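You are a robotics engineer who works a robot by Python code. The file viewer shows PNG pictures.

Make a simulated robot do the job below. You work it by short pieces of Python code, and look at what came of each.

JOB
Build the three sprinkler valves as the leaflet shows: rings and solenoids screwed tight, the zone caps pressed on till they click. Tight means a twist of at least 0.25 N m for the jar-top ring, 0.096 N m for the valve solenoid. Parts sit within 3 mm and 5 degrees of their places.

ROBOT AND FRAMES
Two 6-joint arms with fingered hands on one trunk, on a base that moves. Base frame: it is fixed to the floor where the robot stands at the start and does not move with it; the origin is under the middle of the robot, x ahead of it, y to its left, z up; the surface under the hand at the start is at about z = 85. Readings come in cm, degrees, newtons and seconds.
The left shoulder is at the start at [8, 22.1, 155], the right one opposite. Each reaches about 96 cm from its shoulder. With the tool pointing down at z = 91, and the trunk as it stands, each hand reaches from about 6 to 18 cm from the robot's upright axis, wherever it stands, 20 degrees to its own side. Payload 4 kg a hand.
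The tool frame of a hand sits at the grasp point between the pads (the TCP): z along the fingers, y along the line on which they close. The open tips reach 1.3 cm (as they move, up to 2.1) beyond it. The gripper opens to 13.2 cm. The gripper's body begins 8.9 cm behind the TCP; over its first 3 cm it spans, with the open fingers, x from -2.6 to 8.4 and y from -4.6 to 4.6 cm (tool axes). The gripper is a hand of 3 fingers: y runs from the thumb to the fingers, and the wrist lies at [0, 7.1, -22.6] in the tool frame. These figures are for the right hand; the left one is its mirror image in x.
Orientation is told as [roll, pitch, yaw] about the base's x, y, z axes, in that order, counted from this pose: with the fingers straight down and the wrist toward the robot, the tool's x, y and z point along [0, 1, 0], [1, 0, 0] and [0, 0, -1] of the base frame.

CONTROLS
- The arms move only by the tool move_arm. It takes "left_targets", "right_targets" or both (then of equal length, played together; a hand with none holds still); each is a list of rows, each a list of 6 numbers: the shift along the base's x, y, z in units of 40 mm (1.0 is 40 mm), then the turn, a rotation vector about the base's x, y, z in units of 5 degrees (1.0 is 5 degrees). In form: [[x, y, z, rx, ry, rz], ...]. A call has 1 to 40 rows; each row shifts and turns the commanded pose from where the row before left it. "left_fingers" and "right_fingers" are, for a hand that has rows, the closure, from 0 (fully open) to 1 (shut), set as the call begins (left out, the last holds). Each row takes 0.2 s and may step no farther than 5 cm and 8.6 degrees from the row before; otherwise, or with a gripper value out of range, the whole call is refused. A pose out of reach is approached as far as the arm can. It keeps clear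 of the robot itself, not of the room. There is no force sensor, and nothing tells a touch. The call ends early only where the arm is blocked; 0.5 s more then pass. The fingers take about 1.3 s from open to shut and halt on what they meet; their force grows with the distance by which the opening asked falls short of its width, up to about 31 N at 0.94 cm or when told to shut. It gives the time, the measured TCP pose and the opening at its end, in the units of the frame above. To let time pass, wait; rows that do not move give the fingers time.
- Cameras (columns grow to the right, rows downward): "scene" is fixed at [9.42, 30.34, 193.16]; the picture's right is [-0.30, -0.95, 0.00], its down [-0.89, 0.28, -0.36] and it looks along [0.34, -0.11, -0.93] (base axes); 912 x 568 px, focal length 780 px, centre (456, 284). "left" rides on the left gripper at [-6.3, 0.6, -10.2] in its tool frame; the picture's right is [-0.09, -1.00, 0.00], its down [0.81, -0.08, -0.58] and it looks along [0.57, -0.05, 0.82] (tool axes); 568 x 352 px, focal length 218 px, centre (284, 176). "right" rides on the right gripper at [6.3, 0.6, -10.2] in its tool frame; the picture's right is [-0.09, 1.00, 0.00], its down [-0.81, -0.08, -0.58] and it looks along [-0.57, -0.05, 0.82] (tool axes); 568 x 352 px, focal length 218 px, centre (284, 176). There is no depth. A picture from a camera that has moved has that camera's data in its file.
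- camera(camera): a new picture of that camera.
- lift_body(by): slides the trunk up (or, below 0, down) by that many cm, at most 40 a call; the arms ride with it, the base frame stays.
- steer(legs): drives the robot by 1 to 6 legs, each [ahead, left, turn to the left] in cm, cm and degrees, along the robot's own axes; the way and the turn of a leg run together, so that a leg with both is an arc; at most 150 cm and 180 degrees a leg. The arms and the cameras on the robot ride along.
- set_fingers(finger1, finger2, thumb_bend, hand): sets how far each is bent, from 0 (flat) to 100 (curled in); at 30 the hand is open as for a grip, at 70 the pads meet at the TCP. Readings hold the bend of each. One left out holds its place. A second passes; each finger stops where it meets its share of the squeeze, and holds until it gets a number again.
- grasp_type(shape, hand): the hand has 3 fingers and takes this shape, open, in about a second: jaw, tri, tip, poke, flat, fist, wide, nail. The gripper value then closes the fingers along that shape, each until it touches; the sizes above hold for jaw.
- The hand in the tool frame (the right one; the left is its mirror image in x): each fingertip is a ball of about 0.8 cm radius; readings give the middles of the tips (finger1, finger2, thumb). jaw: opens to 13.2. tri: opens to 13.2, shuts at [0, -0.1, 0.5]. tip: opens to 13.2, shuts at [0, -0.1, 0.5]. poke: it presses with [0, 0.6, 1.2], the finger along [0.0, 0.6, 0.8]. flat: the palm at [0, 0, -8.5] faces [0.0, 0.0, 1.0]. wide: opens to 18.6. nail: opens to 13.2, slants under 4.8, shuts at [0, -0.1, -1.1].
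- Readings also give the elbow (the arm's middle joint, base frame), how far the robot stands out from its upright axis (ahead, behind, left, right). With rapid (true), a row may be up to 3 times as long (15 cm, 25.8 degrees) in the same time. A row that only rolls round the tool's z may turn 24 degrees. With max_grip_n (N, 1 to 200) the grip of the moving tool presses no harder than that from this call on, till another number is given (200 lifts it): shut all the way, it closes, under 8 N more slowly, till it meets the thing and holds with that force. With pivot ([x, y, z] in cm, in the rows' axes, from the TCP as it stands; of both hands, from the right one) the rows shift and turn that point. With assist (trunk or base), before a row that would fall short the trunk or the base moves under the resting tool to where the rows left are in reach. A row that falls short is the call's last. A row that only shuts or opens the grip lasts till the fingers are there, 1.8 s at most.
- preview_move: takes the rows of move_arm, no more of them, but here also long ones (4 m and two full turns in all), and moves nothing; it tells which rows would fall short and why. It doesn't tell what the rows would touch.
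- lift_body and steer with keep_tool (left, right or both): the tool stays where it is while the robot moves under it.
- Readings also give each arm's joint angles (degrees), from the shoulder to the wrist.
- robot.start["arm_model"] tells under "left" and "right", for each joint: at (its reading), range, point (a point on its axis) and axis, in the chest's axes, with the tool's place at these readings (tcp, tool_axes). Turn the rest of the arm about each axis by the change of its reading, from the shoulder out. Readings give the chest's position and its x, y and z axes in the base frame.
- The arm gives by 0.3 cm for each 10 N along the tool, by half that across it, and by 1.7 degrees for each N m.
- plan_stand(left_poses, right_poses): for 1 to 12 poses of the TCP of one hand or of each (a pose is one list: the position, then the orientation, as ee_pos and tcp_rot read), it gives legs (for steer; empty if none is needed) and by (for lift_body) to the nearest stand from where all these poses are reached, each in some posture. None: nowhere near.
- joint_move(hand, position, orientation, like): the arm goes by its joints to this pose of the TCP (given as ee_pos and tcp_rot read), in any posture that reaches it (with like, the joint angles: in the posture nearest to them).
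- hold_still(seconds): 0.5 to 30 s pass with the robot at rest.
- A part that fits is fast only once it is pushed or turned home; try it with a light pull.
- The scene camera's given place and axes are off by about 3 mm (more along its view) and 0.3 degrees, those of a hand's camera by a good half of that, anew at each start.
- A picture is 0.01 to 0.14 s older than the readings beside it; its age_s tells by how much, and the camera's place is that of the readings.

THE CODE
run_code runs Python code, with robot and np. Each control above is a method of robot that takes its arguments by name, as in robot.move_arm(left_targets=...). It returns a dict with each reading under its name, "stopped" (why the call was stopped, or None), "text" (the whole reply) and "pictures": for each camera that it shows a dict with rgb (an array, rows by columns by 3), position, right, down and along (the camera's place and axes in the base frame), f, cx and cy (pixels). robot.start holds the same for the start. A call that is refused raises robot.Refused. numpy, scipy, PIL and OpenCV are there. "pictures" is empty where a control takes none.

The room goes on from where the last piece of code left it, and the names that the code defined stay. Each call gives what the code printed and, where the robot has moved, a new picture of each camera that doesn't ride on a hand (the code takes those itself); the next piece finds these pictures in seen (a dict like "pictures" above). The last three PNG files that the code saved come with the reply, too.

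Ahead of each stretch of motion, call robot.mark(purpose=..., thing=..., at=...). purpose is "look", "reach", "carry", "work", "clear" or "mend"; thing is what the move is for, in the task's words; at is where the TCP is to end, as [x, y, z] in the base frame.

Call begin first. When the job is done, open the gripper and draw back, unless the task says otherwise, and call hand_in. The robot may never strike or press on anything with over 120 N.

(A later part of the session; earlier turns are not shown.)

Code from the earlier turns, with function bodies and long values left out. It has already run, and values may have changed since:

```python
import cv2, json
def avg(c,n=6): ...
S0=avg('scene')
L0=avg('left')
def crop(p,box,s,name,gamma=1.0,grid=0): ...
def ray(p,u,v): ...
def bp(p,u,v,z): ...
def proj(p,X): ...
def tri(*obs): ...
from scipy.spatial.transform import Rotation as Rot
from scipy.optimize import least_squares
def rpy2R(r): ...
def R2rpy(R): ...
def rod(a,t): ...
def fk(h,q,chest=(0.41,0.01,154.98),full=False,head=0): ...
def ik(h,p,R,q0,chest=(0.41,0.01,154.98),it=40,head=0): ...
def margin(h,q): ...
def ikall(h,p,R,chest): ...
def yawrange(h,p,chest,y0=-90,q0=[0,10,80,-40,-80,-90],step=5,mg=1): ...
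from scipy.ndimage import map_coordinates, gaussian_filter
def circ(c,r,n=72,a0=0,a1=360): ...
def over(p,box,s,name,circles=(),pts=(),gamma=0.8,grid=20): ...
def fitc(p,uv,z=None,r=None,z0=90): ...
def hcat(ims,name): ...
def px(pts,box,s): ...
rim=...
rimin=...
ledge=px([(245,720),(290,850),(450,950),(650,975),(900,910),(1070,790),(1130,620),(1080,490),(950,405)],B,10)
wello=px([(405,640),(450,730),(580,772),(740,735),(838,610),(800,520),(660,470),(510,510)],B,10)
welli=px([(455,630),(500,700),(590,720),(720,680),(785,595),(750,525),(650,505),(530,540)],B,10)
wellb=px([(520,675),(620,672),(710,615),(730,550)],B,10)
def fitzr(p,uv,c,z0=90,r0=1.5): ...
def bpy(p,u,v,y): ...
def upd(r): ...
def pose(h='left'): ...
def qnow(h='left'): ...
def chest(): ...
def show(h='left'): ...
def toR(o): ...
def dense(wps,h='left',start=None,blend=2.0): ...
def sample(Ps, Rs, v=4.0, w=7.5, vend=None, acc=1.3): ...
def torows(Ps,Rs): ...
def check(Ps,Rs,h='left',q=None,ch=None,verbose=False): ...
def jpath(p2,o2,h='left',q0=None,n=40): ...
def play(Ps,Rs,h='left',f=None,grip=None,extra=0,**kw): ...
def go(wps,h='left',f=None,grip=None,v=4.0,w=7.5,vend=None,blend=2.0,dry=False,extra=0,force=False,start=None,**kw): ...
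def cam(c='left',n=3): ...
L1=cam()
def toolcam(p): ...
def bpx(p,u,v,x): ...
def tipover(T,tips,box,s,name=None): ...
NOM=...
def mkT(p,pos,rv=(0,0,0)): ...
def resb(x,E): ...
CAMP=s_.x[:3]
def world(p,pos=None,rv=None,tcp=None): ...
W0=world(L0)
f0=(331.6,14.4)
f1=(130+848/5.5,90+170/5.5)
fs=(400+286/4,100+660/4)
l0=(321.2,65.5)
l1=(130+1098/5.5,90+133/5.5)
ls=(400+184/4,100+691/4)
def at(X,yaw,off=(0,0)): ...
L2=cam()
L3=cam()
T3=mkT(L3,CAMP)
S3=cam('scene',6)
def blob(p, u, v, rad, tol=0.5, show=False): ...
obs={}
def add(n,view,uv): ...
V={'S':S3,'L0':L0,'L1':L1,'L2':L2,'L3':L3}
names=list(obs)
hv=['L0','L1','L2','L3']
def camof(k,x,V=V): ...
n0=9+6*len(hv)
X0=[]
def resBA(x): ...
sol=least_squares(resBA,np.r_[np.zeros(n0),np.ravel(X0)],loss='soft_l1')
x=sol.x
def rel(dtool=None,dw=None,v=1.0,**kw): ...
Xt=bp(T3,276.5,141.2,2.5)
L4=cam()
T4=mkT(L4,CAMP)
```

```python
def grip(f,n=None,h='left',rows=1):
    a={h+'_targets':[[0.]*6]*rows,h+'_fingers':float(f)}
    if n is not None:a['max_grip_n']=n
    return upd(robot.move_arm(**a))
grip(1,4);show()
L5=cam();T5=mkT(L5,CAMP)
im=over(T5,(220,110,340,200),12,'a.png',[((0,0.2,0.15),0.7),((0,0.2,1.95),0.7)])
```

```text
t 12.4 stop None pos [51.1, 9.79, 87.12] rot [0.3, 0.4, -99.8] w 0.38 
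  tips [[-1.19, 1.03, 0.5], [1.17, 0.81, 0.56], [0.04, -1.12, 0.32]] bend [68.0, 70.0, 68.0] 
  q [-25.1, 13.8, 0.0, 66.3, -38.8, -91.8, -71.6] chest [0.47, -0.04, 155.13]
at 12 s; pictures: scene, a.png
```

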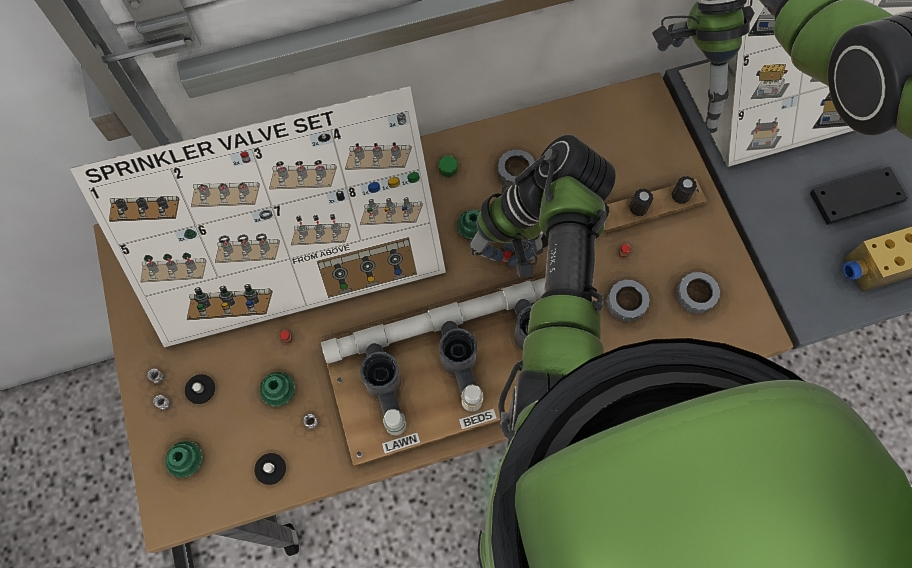

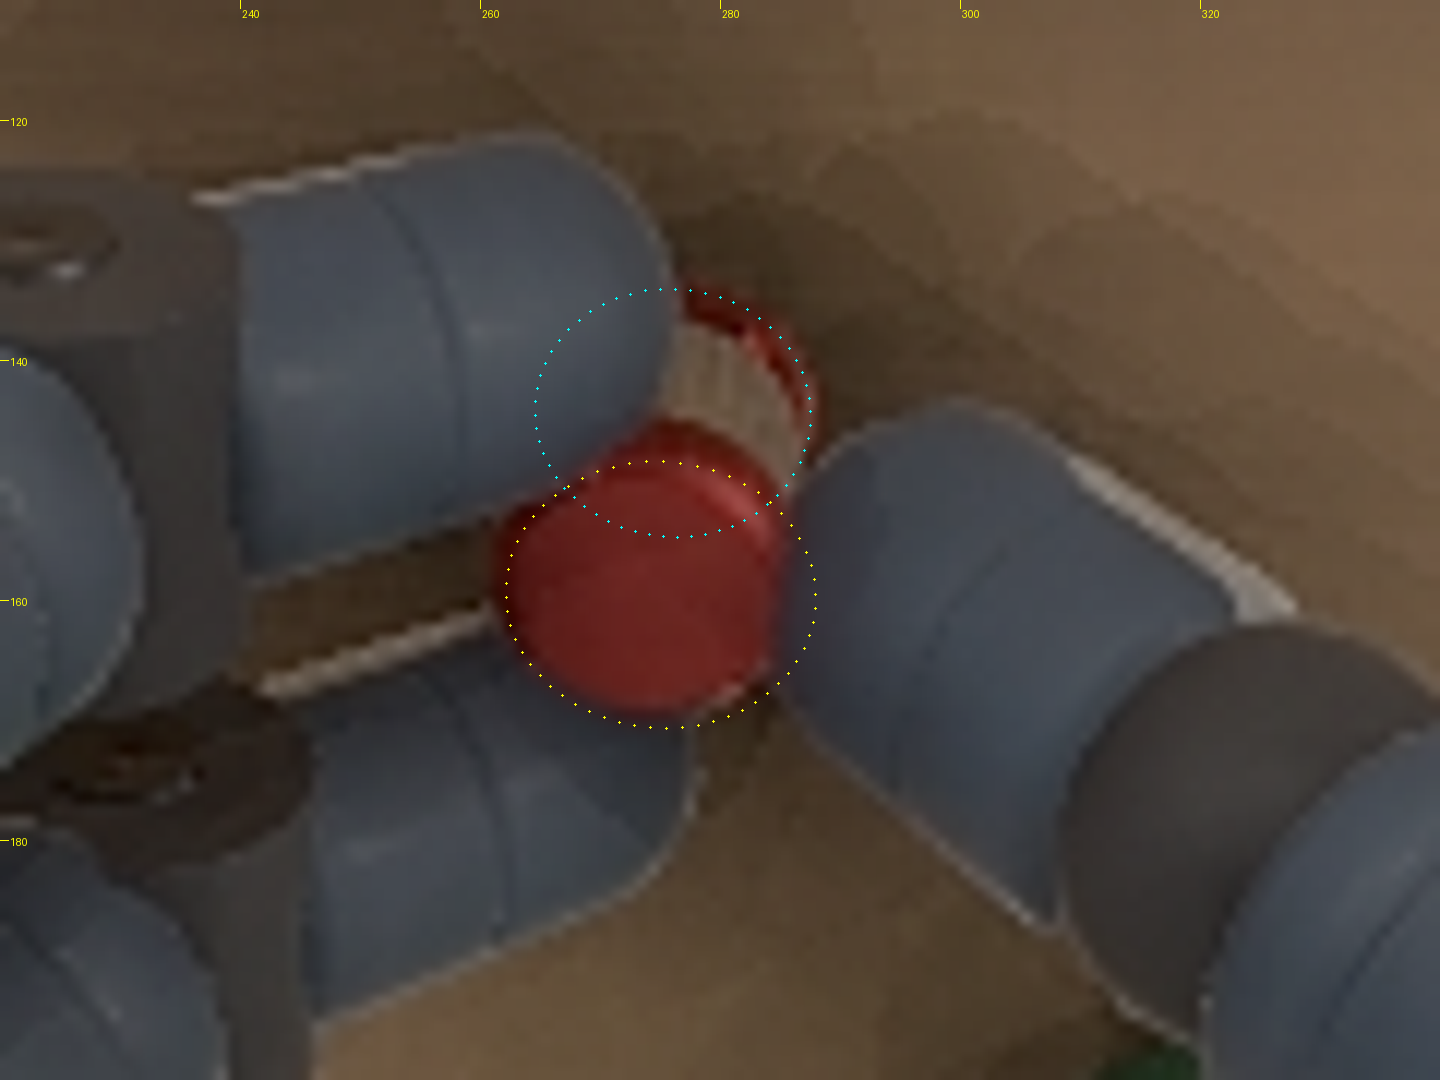

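```python
VAL={'L':np.array([37.95,32.25]),'M':np.array([37.95,21.15]),'R':np.array([37.95,10.05])}
robot.mark(purpose='carry',thing='filter screen',at=[38,10.3,94])
p,R=pose()
tgt=at([*VAL['R'],96.2],-115,(0,0.25))
go([(p+[0,0,3],-100),([48,10,96.5],-106),(tgt,-115)],v=3.0);show()
L6=cam();T6=mkT(L6,CAMP);W6=world(L6)
over(T6,(190,60,370,200),8,'a.png',[((0,0.2,0.15),0.7),((0,0.2,1.95),0.7)],gamma=0.6)
crop(L6,(0,0,568,352),2.6,'b.png',0.8,20)
```

```text
t 14.8 stop None pos [38.09, 10.36, 96.34] rot [0.0, -0.4, -115.0] w 0.25 
  tips [[-1.3, 1.14, 0.57], [1.17, 0.8, 0.6], [0.01, -1.0, 0.45]] bend [68.0, 70.0, 69.0] 
  q [-34.0, -8.7, 0.0, 107.9, -40.2, -102.8, -89.0] chest [0.22, -0.11, 155.05]
at 15 s; pictures: scene, a.png, b.png
```

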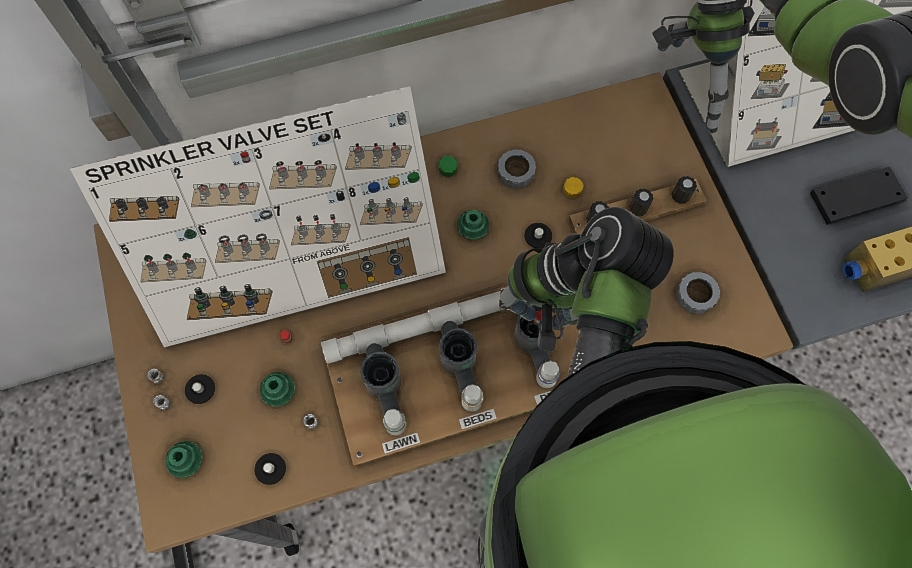

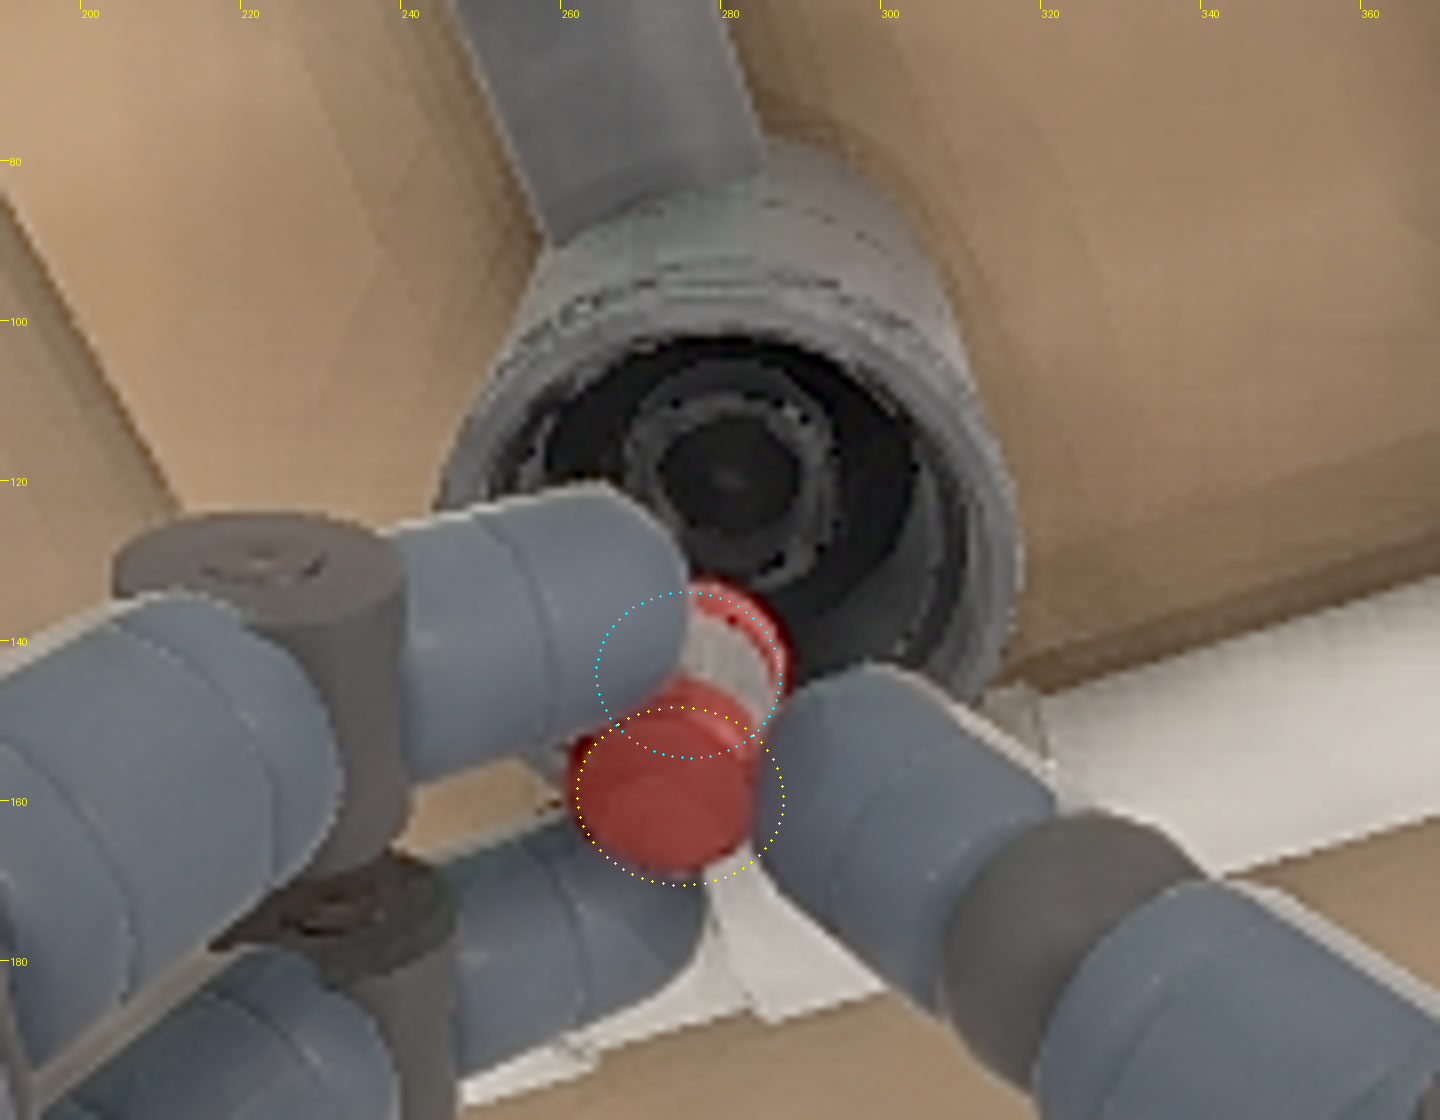

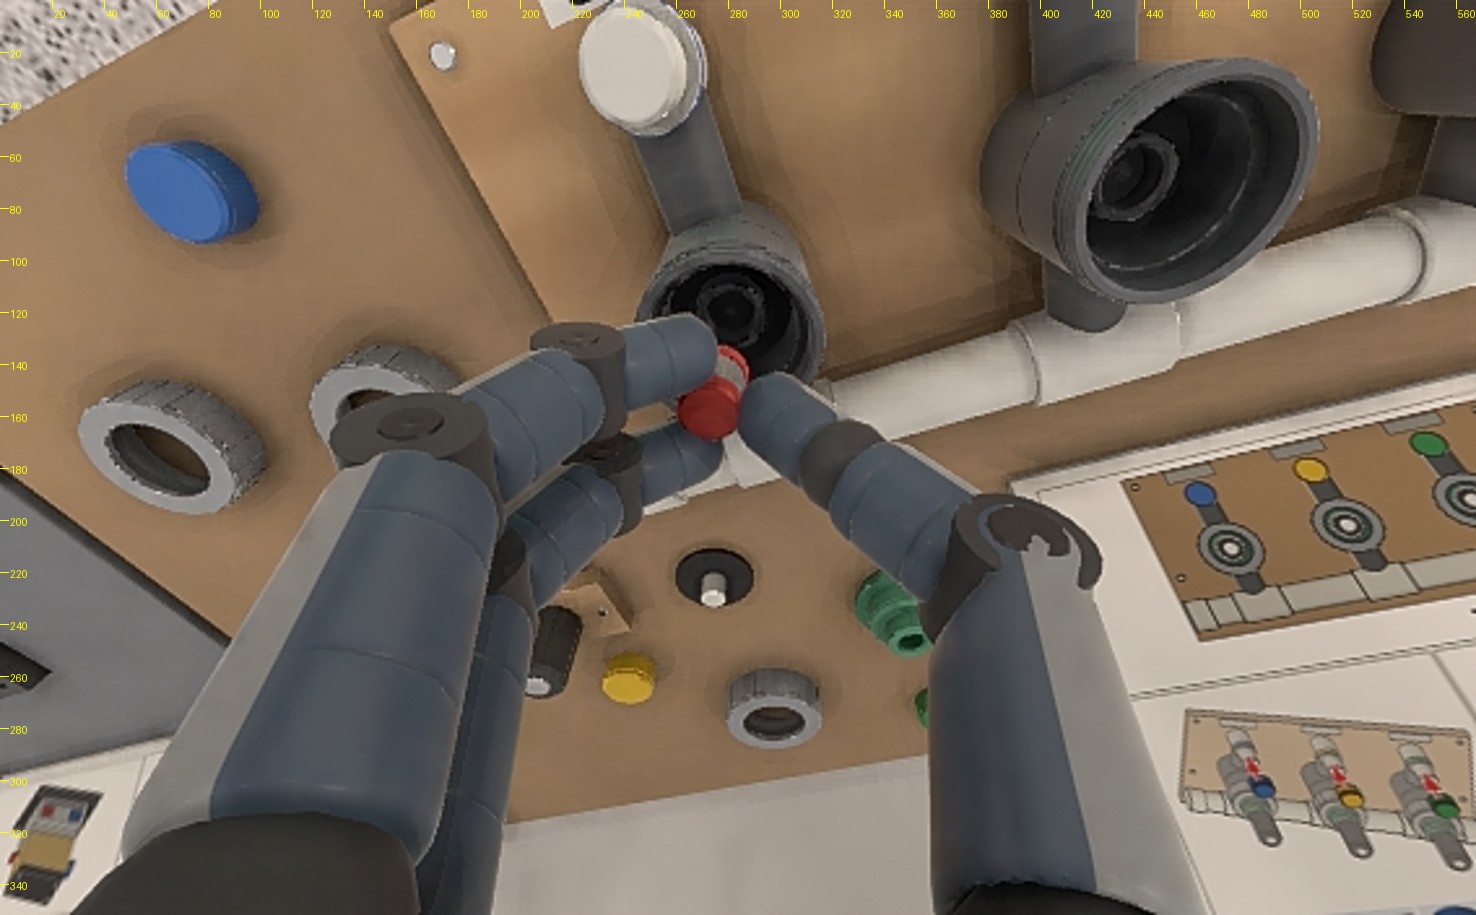

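```python
def snap(p,c,r,a0=0,a1=360,n=60,w=2.5,pol=0,chan=None,mask=None,minc=4,sig=0.6):
    # edge points near the projected circle; pol +1: brighter outside, -1: darker outside, 0: colour gradient
    a=p['rgb'].astype(float)
    if chan is not None: a=chan(a)[...,None]
    elif pol: a=a.mean(2)[...,None]
    a=gaussian_filter(a,(sig,sig,0))
    uv=proj(p,circ(c,r,n,a0,a1));uo=proj(p,circ(c,r,n,a0+1,a1+1));tg=uo-uv;tg/=np.linalg.norm(tg,axis=1)[:,None]
    nr=np.stack([tg[:,1],-tg[:,0]],1);nr*=np.sign(((uv-proj(p,c))*nr).sum(1))[:,None]
    ts=np.arange(-w,w+.01,0.1);out=[]
    for q,m,t in zip(uv,nr,tg):
        if not(3<q[0]<a.shape[1]-3 and 3<q[1]<a.shape[0]-3):continue
        if mask is not None and mask[int(q[1]),int(q[0])]:continue
        pr=0
        for k in(-0.7,0,0.7):
            P_=q+ts[:,None]*m+k*t
            pr=pr+np.stack([map_coordinates(a[...,j],[P_[:,1]-.5,P_[:,0]-.5],order=1) for j in range(a.shape[2])],1)/3
        g=gaussian_filter(np.gradient(pr,0.1,axis=0),(4,0),mode='nearest')
        g=pol*g[:,0] if pol else np.linalg.norm(g,axis=1)
        i=g.argmax()
        if g[i]>minc and 1<i<len(ts)-2:out.append(q+ts[i]*m)
    return np.array(out).reshape(-1,2)
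def bpv(p,uv,z):
    d=p['along']+np.outer((uv[:,0]-p['cx'])/p['f'],p['right'])+np.outer((uv[:,1]-p['cy'])/p['f'],p['down'])
    return p['position']+d*((z-p['position'][2])/d[:,2])[:,None]
crop(L6,(370,10,520,130),10,'a.png',0.55,10)
crop(L6,(252,122,298,176),22,'b.png',0.7,5)
```

```text
at 15 s; pictures: a.png, b.png
```

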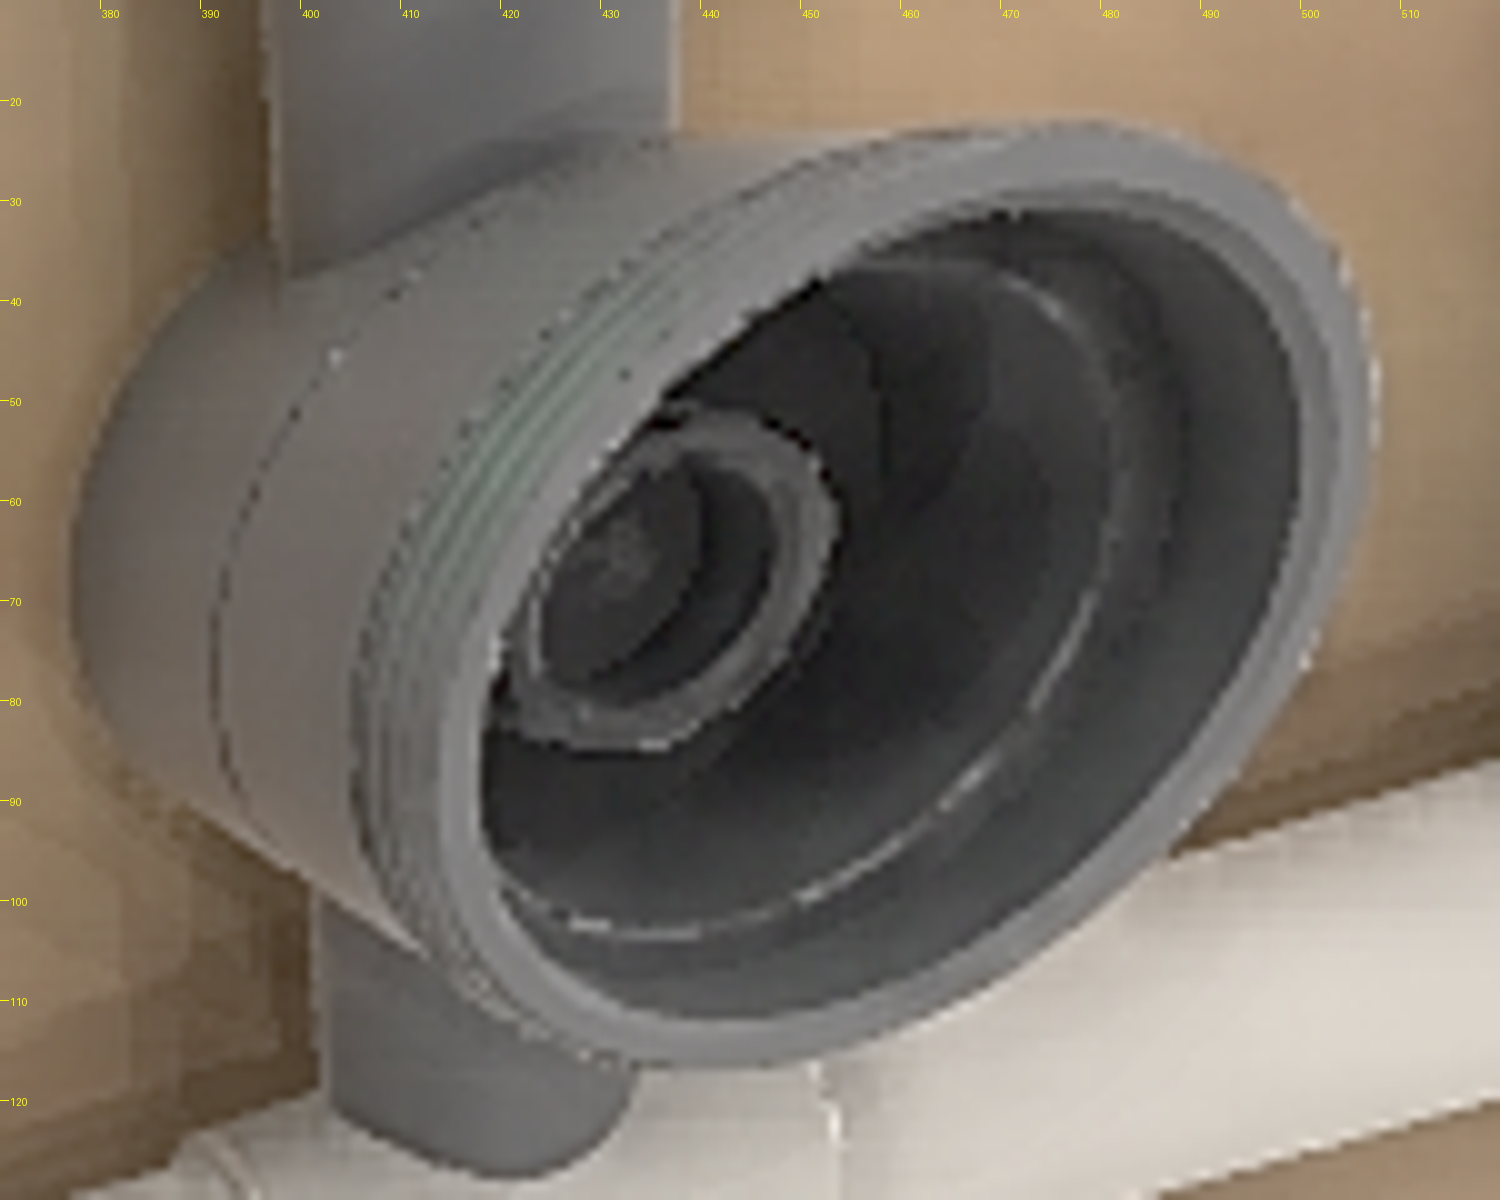

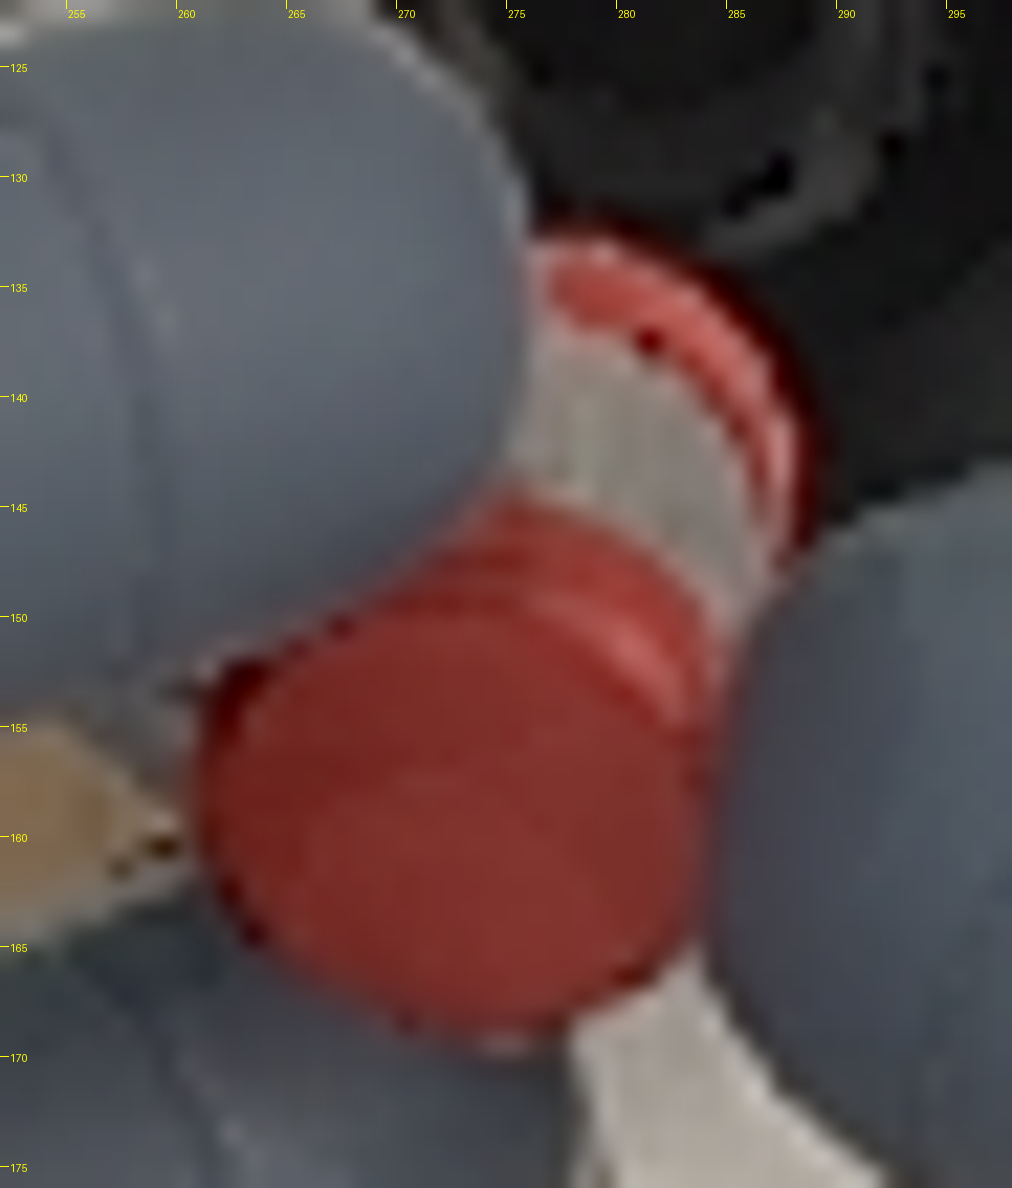

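```python
B=(370,10)
D6=dict(rimin=px([(480,800),(505,900),(600,990),(730,1020),(900,980),(1100,840),(1250,640),(1300,440),(1250,290),(1100,210),(940,220),(780,305),(650,420),(530,590)],B,10),
 rim=px([(1090,122),(1250,170),(1345,275),(1380,400),(1340,600),(1240,760),(1050,940),(850,1050),(700,1068)],B,10),
 ledge=px([(590,925),(680,935),(810,895),(970,785),(1080,620),(1118,470),(1040,295),(930,262)],B,10),
 wello=px([(700,402),(790,430),(840,515),(810,620),(730,715),(640,752),(540,738)],B,10),
 welli=px([(700,455),(760,480),(778,540),(750,620),(680,685),(600,708),(548,670)],B,10),
 wellb=px([(700,490),(700,560),(660,635),(590,685)],B,10))
D0=dict(rimin=rimin,rim=rim[[2,3,4,5,6,7,8,9]],ledge=ledge,wello=wello,welli=welli,wellb=wellb)
ks=list(D6)
def resV(x):
    o=list(x[2:5]/0.08*0.02)
    for j,k in enumerate(ks):
        for Wc,D,d in((W0,D0,x[2:5]),(W6,D6,-x[2:5])):
            q=dict(Wc);q['position']=Wc['position']+d
            X=bpv(q,D[k],x[5+2*j]);o+=list(np.hypot(X[:,0]-x[0],X[:,1]-x[1])-x[6+2*j])
    return np.array(o)
s_=least_squares(resV,[38,21.2,0,0,0,92.5,2.2,92.6,2.5,91.5,1.95,90.4,1,90.3,.75,89.6,.7]);print(s_.x[:5],np.abs(s_.fun).max())
for j,k in enumerate(ks):print(k,s_.x[5+2*j:7+2*j])
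```

```text
[38.1  20.94 -0.16  0.02 -0.01] 0.08511308017021313
rimin [93.1   2.07]
rim [93.14  2.39]
ledge [92.16  1.84]
wello [91.11  0.98]
welli [90.96  0.72]
wellb [90.26  0.69]
at 15 s; pictures: none, as the robot has not moved
```

```python
B=(190,60)
DR=dict(rimin=px([(520,445),(570,385),(650,345),(730,334),(820,352),(900,410),(950,490),(968,560),(960,630)],B,8),
 rim=px([(1008,480),(1022,550),(1012,630),(990,685)],B,8),
 wello=px([(836,490),(822,550),(785,583),(640,490)],B,8))
def resV(x,full=False):
    o=list(x[2:5]/0.06*0.3)
    for j,k in enumerate(ks):
        for Wc,D,d,c in((W0,D0,x[2:5],x[:2]),(W6,D6,-x[2:5],x[:2]),(W6,DR,-x[2:5],x[17:19])):
            if k not in D:continue
            q=dict(Wc);q['position']=Wc['position']+d
            X=bpv(q,D[k],x[5+2*j]);o+=list((np.hypot(X[:,0]-c[0],X[:,1]-c[1])-x[6+2*j])*218/((X-q['position'])@q['along'])*0.6)
    sp=np.linalg.norm(bp(S0,378.8,370.3,x[7])-bp(S0,536,323,x[7]))/2
    o.append((np.linalg.norm(x[:2]-x[17:19])-sp)/0.04*0.3)
    return np.array(o)
s_=least_squares(resV,[38,21.2,0,0,0,92.5,2.2,92.6,2.5,91.5,1.95,90.4,1,90.3,.75,89.6,.7,38,10],loss='soft_l1',f_scale=0.4);print(s_.x[:5],s_.x[17:],np.abs(s_.fun).max(),s_.fun[-1])
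for j,k in enumerate(ks):print(k,s_.x[5+2*j:7+2*j])
print(s_.fun.round(1))
q=dict(W6);q['position']=W6['position']-s_.x[2:5]
over(q,(230,80,330,160),12,'a.png',[((*s_.x[17:19],s_.x[5+2*j]),s_.x[6+2*j]) for j in range(6)],gamma=0.5)
```

```text
[38.11 21.25  0.09  0.11 -0.  ] [38.14 10.22] 1.3213271325447127 -0.17417244393631126
rimin [92.46  2.16]
rim [92.49  2.51]
ledge [91.48  1.92]
wello [90.4   1.02]
welli [90.22  0.75]
wellb [89.5   0.72]
[ 0.4  0.6 -0.   0.2 -0.1 -0.2  0.  -0.1  0.1  0.2 -0.1  0.4  0.1  0.2  0.4 -0.2 -0.   0.  -0.1  0.1  0.2 -0.1 -0.   0.1  0.1  0.1  0.5 -0.  -0.3 -0.2 -0.6
 -0.1  0.1  0.2  0.2 -0.3 -0.7 -0.6 -0.7 -0.6 -0.2 -0.2  0.2  0.2  0.1 -0.2 -0.3  0.3 -0.2 -0.2  0.2  0.4  0.  -0.3  0.2 -0.3  0.4  0.3  0.  -0.1  0.2  0.3
  0.2  0.1 -0.2  0.  -0.2  0.   0.  -0.1  0.2  0.   0.3 -0.1 -0.1 -0.2 -0.3  0.1  0.   0.1  0.1 -0.1 -0.2 -0.1 -0.2  1.  -0.1 -0.  -0.1  0.2  0.   0.4  0.1
  0.1 -0.1 -1.3  0.  -0.  -0.2 -0.   0.6  0.6 -0.2 -0.6  0.3  0.1 -0.  -0.1 -0.2  0.1 -0.1  0.3  0.2 -0.1 -0.3 -0.2 -0.4  0.   0.5 -0.2]
at 15 s; pictures: a.png
```

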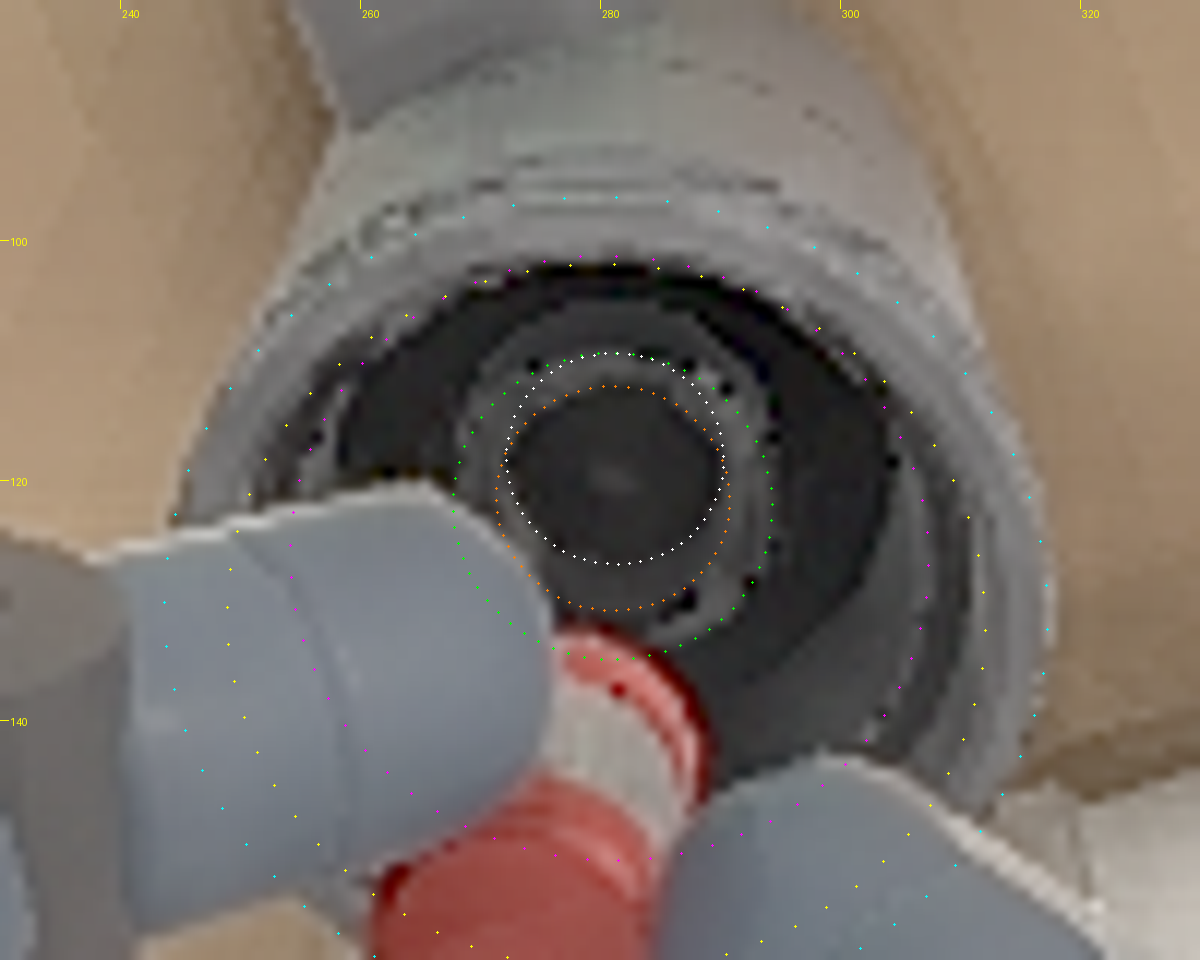

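```python
def circ3(c,ax,r,n=120):
    ax=ax/np.linalg.norm(ax);e1=np.cross([0,1,0],ax);e1/=np.linalg.norm(e1);e2=np.cross(ax,e1)
    t=np.linspace(0,2*np.pi,n);return c+r*(np.outer(np.cos(t),e1)+np.outer(np.sin(t),e2))
def dpoly(uv,C):
    a=C[:-1];b=C[1:];ab=b-a;out=[]
    cen=C.mean(0)
    for q in uv:
        t=np.clip(((q-a)*ab).sum(1)/(ab*ab).sum(1),0,1);pp=a+t[:,None]*ab;d=np.linalg.norm(pp-q,axis=1);i=d.argmin()
        out.append(d[i]*np.sign(np.linalg.norm(q-cen)-np.linalg.norm(pp[i]-cen)))
    return np.array(out)
def fitfil(T,top,bot,z0=0.15,Lf=1.8,r=0.7):
    def res(x):
        c=np.array([x[0],x[1],z0]);ax=np.array([x[2],x[3],1.]);ax/=np.linalg.norm(ax)
        return np.r_[dpoly(top,proj(T,circ3(c,ax,r))),dpoly(bot,proj(T,circ3(c+Lf*ax,ax,r)))]
    s=least_squares(res,[0,0.3,0,0]);x=s.x;ax=np.array([x[2],x[3],1.]);ax/=np.linalg.norm(ax);c=np.array([x[0],x[1],z0])
    print('top',c,'bottom',c+Lf*ax,'tilt',np.degrees(np.arctan(x[2:])),'res',s.fun.round(1))
    return c,ax
red=lambda a:a[...,0]-a[...,1]
top6=px([(195,790),(215,880),(260,950),(380,1015),(500,1042),(620,985)],(252,122),22)
bot6=px([(570,232),(650,250),(735,315),(790,392),(812,460),(802,530)],(252,122),22)
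c6,ax6=fitfil(T6,top6,bot6)
top4=px([(515,590),(540,670),(600,718),(670,733),(750,705),(805,650),(820,580)],(220,110),12)
bot4=px([(540,385),(575,325),(630,293),(680,288),(745,305),(795,355),(808,410)],(220,110),12)
fitfil(T4,top4,bot4)
print('valve in tool frame',L6['R'].T@(np.array([38.14,10.22,92.5])-(L6['tcp']-s_.x[2:5])))
L6b=cam();hcat([crop(L6,(252,122,298,176),16,None,0.7,5),crop(L6b,(252,122,298,176),16,None,0.7,5)],'a.png')
```

```text
top [-0.12  0.32  0.15] bottom [-0.1   0.13  1.94] tilt [ 0.36 -5.82] res [-0.5 -0.   0.4  0.1  0.4 -0.7  0.   0.2 -0.2 -0.1  0.2 -0. ]
top [0.01 0.17 0.15] bottom [-0.01  0.2   1.95] tilt [-0.52  0.78] res [-0.3 -0.1  0.2  0.3 -0.3 -0.3  0.  -0.2 -0.1  0.   0.   0.2  0.  -0.2]
valve in tool frame [ 0.14 -0.06  3.84]
at 15 s; pictures: a.png
```

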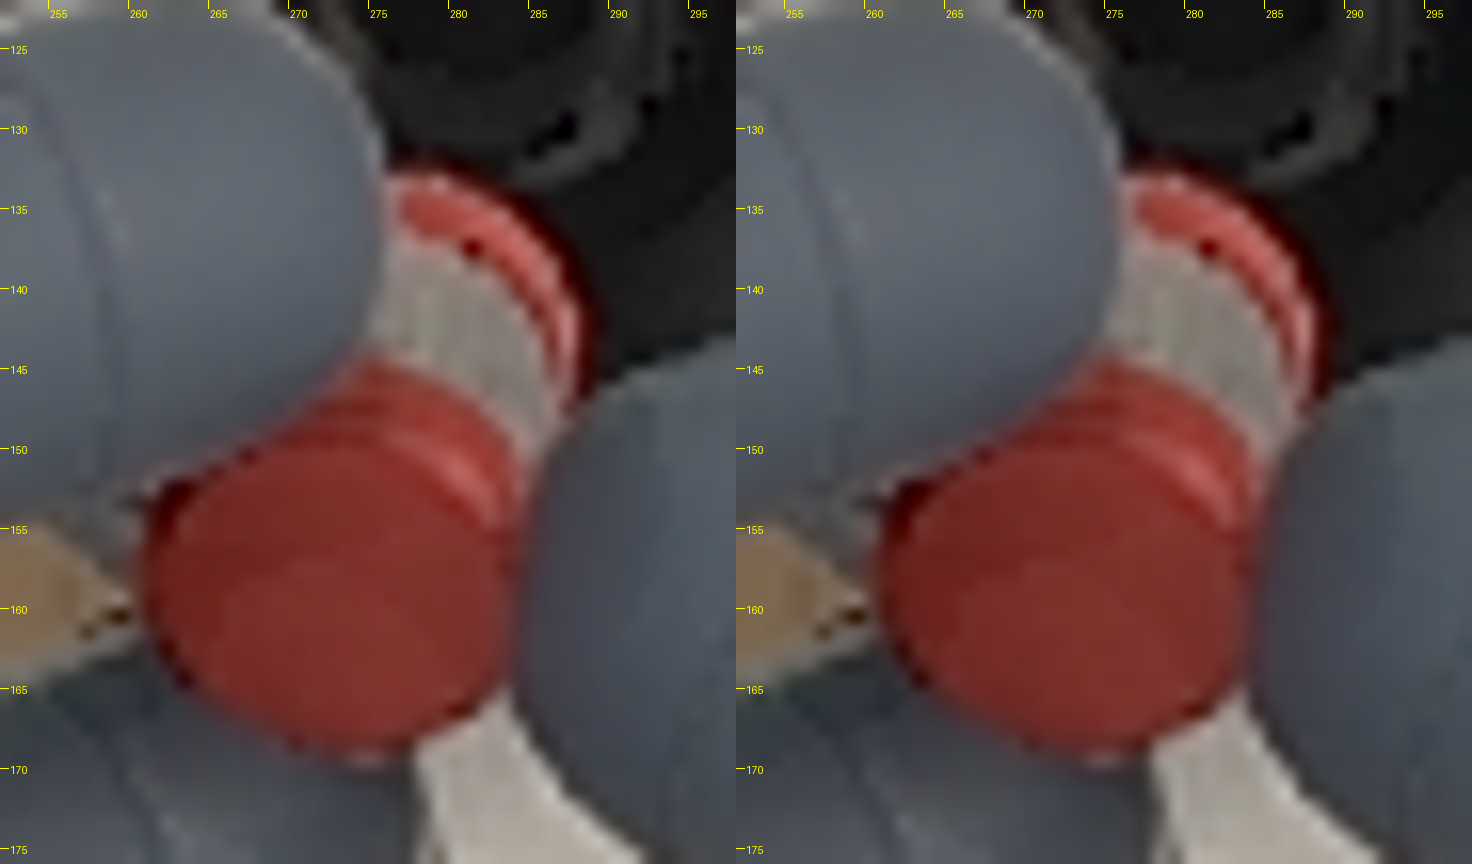

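```python
VAL={'R':np.array([38.14,10.22]),'M':np.array([38.11,21.25]),'L':np.array([38.08,32.28])}
def plumb(yaw,ax):
    ax=np.array(ax,float);ax/=np.linalg.norm(ax)
    v=np.cross(ax,[0,0,1.]);s=np.linalg.norm(v)
    return toR(yaw)@(Rot.from_rotvec(v/s*np.arcsin(s)).as_matrix() if s>1e-9 else np.eye(3))
ctop=np.array([-0.08,0.32,0.2]);axf=np.array([0.005,-0.11,1])
Rf=plumb(-115,axf)
tg=np.array([38.23,10.33,93.6])-Rf@ctop;print(tg,R2rpy(Rf))
go([(tg+[0,0,1.2],Rf),(tg,Rf)],v=0.8,w=3,blend=0.5);show()
def handmask(p,extra=()):
    T=mkT(p,CAMP);m=np.zeros(p['rgb'].shape[:2],np.uint8)
    def ball(X,r):
        u,v=proj(T,X);D=(X-T['position'])@T['along'];k=1+0.5*((u-284)**2+(v-176)**2)/218**2
        cv2.circle(m,(int(u),int(v)),int(r*218/D*k+2),1,-1)
    for X in p['tips']:
        s=np.sign(X[1]);a=np.radians(np.interp(abs(X[1]),[0.8,7.4],[42,-5]))
        D_=X+2.5*np.array([0,s*np.sin(a),-np.cos(a)]);M_=np.array([X[0],s*np.interp(abs(X[1]),[0.8,7.4],[4.3,5.9]),np.interp(abs(X[1]),[0.8,7.4],[-4.4,-5.3])]);B_=np.array([X[0],s*2.8,-9.])
        for t in np.linspace(0,1,8):
            ball(X+(D_-X)*t,0.88+0.2*t);ball(D_+(M_-D_)*t,1.08+0.15*t);ball(M_+(B_-M_)*t*0.6,1.2)
    for X,r in extra: ball(np.array(X,float),r)
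    return m.astype(bool)
L7=cam();W7=world(L7);T7=mkT(L7,CAMP)
over(W7,(215,90,345,200),11,'a.png',[((38.23,10.33,92.46),2.16),((38.23,10.33,92.5),2.51),((38.23,10.33,90.4),1.02),((38.23,10.33,90.22),.75)],gamma=0.55)
m=handmask(L7);q=dict(L7);q['rgb']=(L7['rgb']*np.where(m,0.6,1)[...,None]).astype(np.uint8);crop(q,(0,0,568,352),2.6,'b.png',0.8,20)
```

```text
[38.45 10.6  93.76] [  -0.29   -6.28 -114.98]
t 16.1 stop None pos [38.36, 10.5, 93.75] rot [-0.1, -5.8, -114.8] w 0.21 
  tips [[-1.3, 1.14, 0.57], [1.17, 0.8, 0.6], [0.01, -1.0, 0.45]] bend [68.0, 70.0, 69.0] 
  q [-29.4, -8.9, 0.0, 104.6, -34.4, -97.3, -89.5] chest [0.23, -0.11, 155.05]
at 16 s; pictures: scene, a.png, b.png
```

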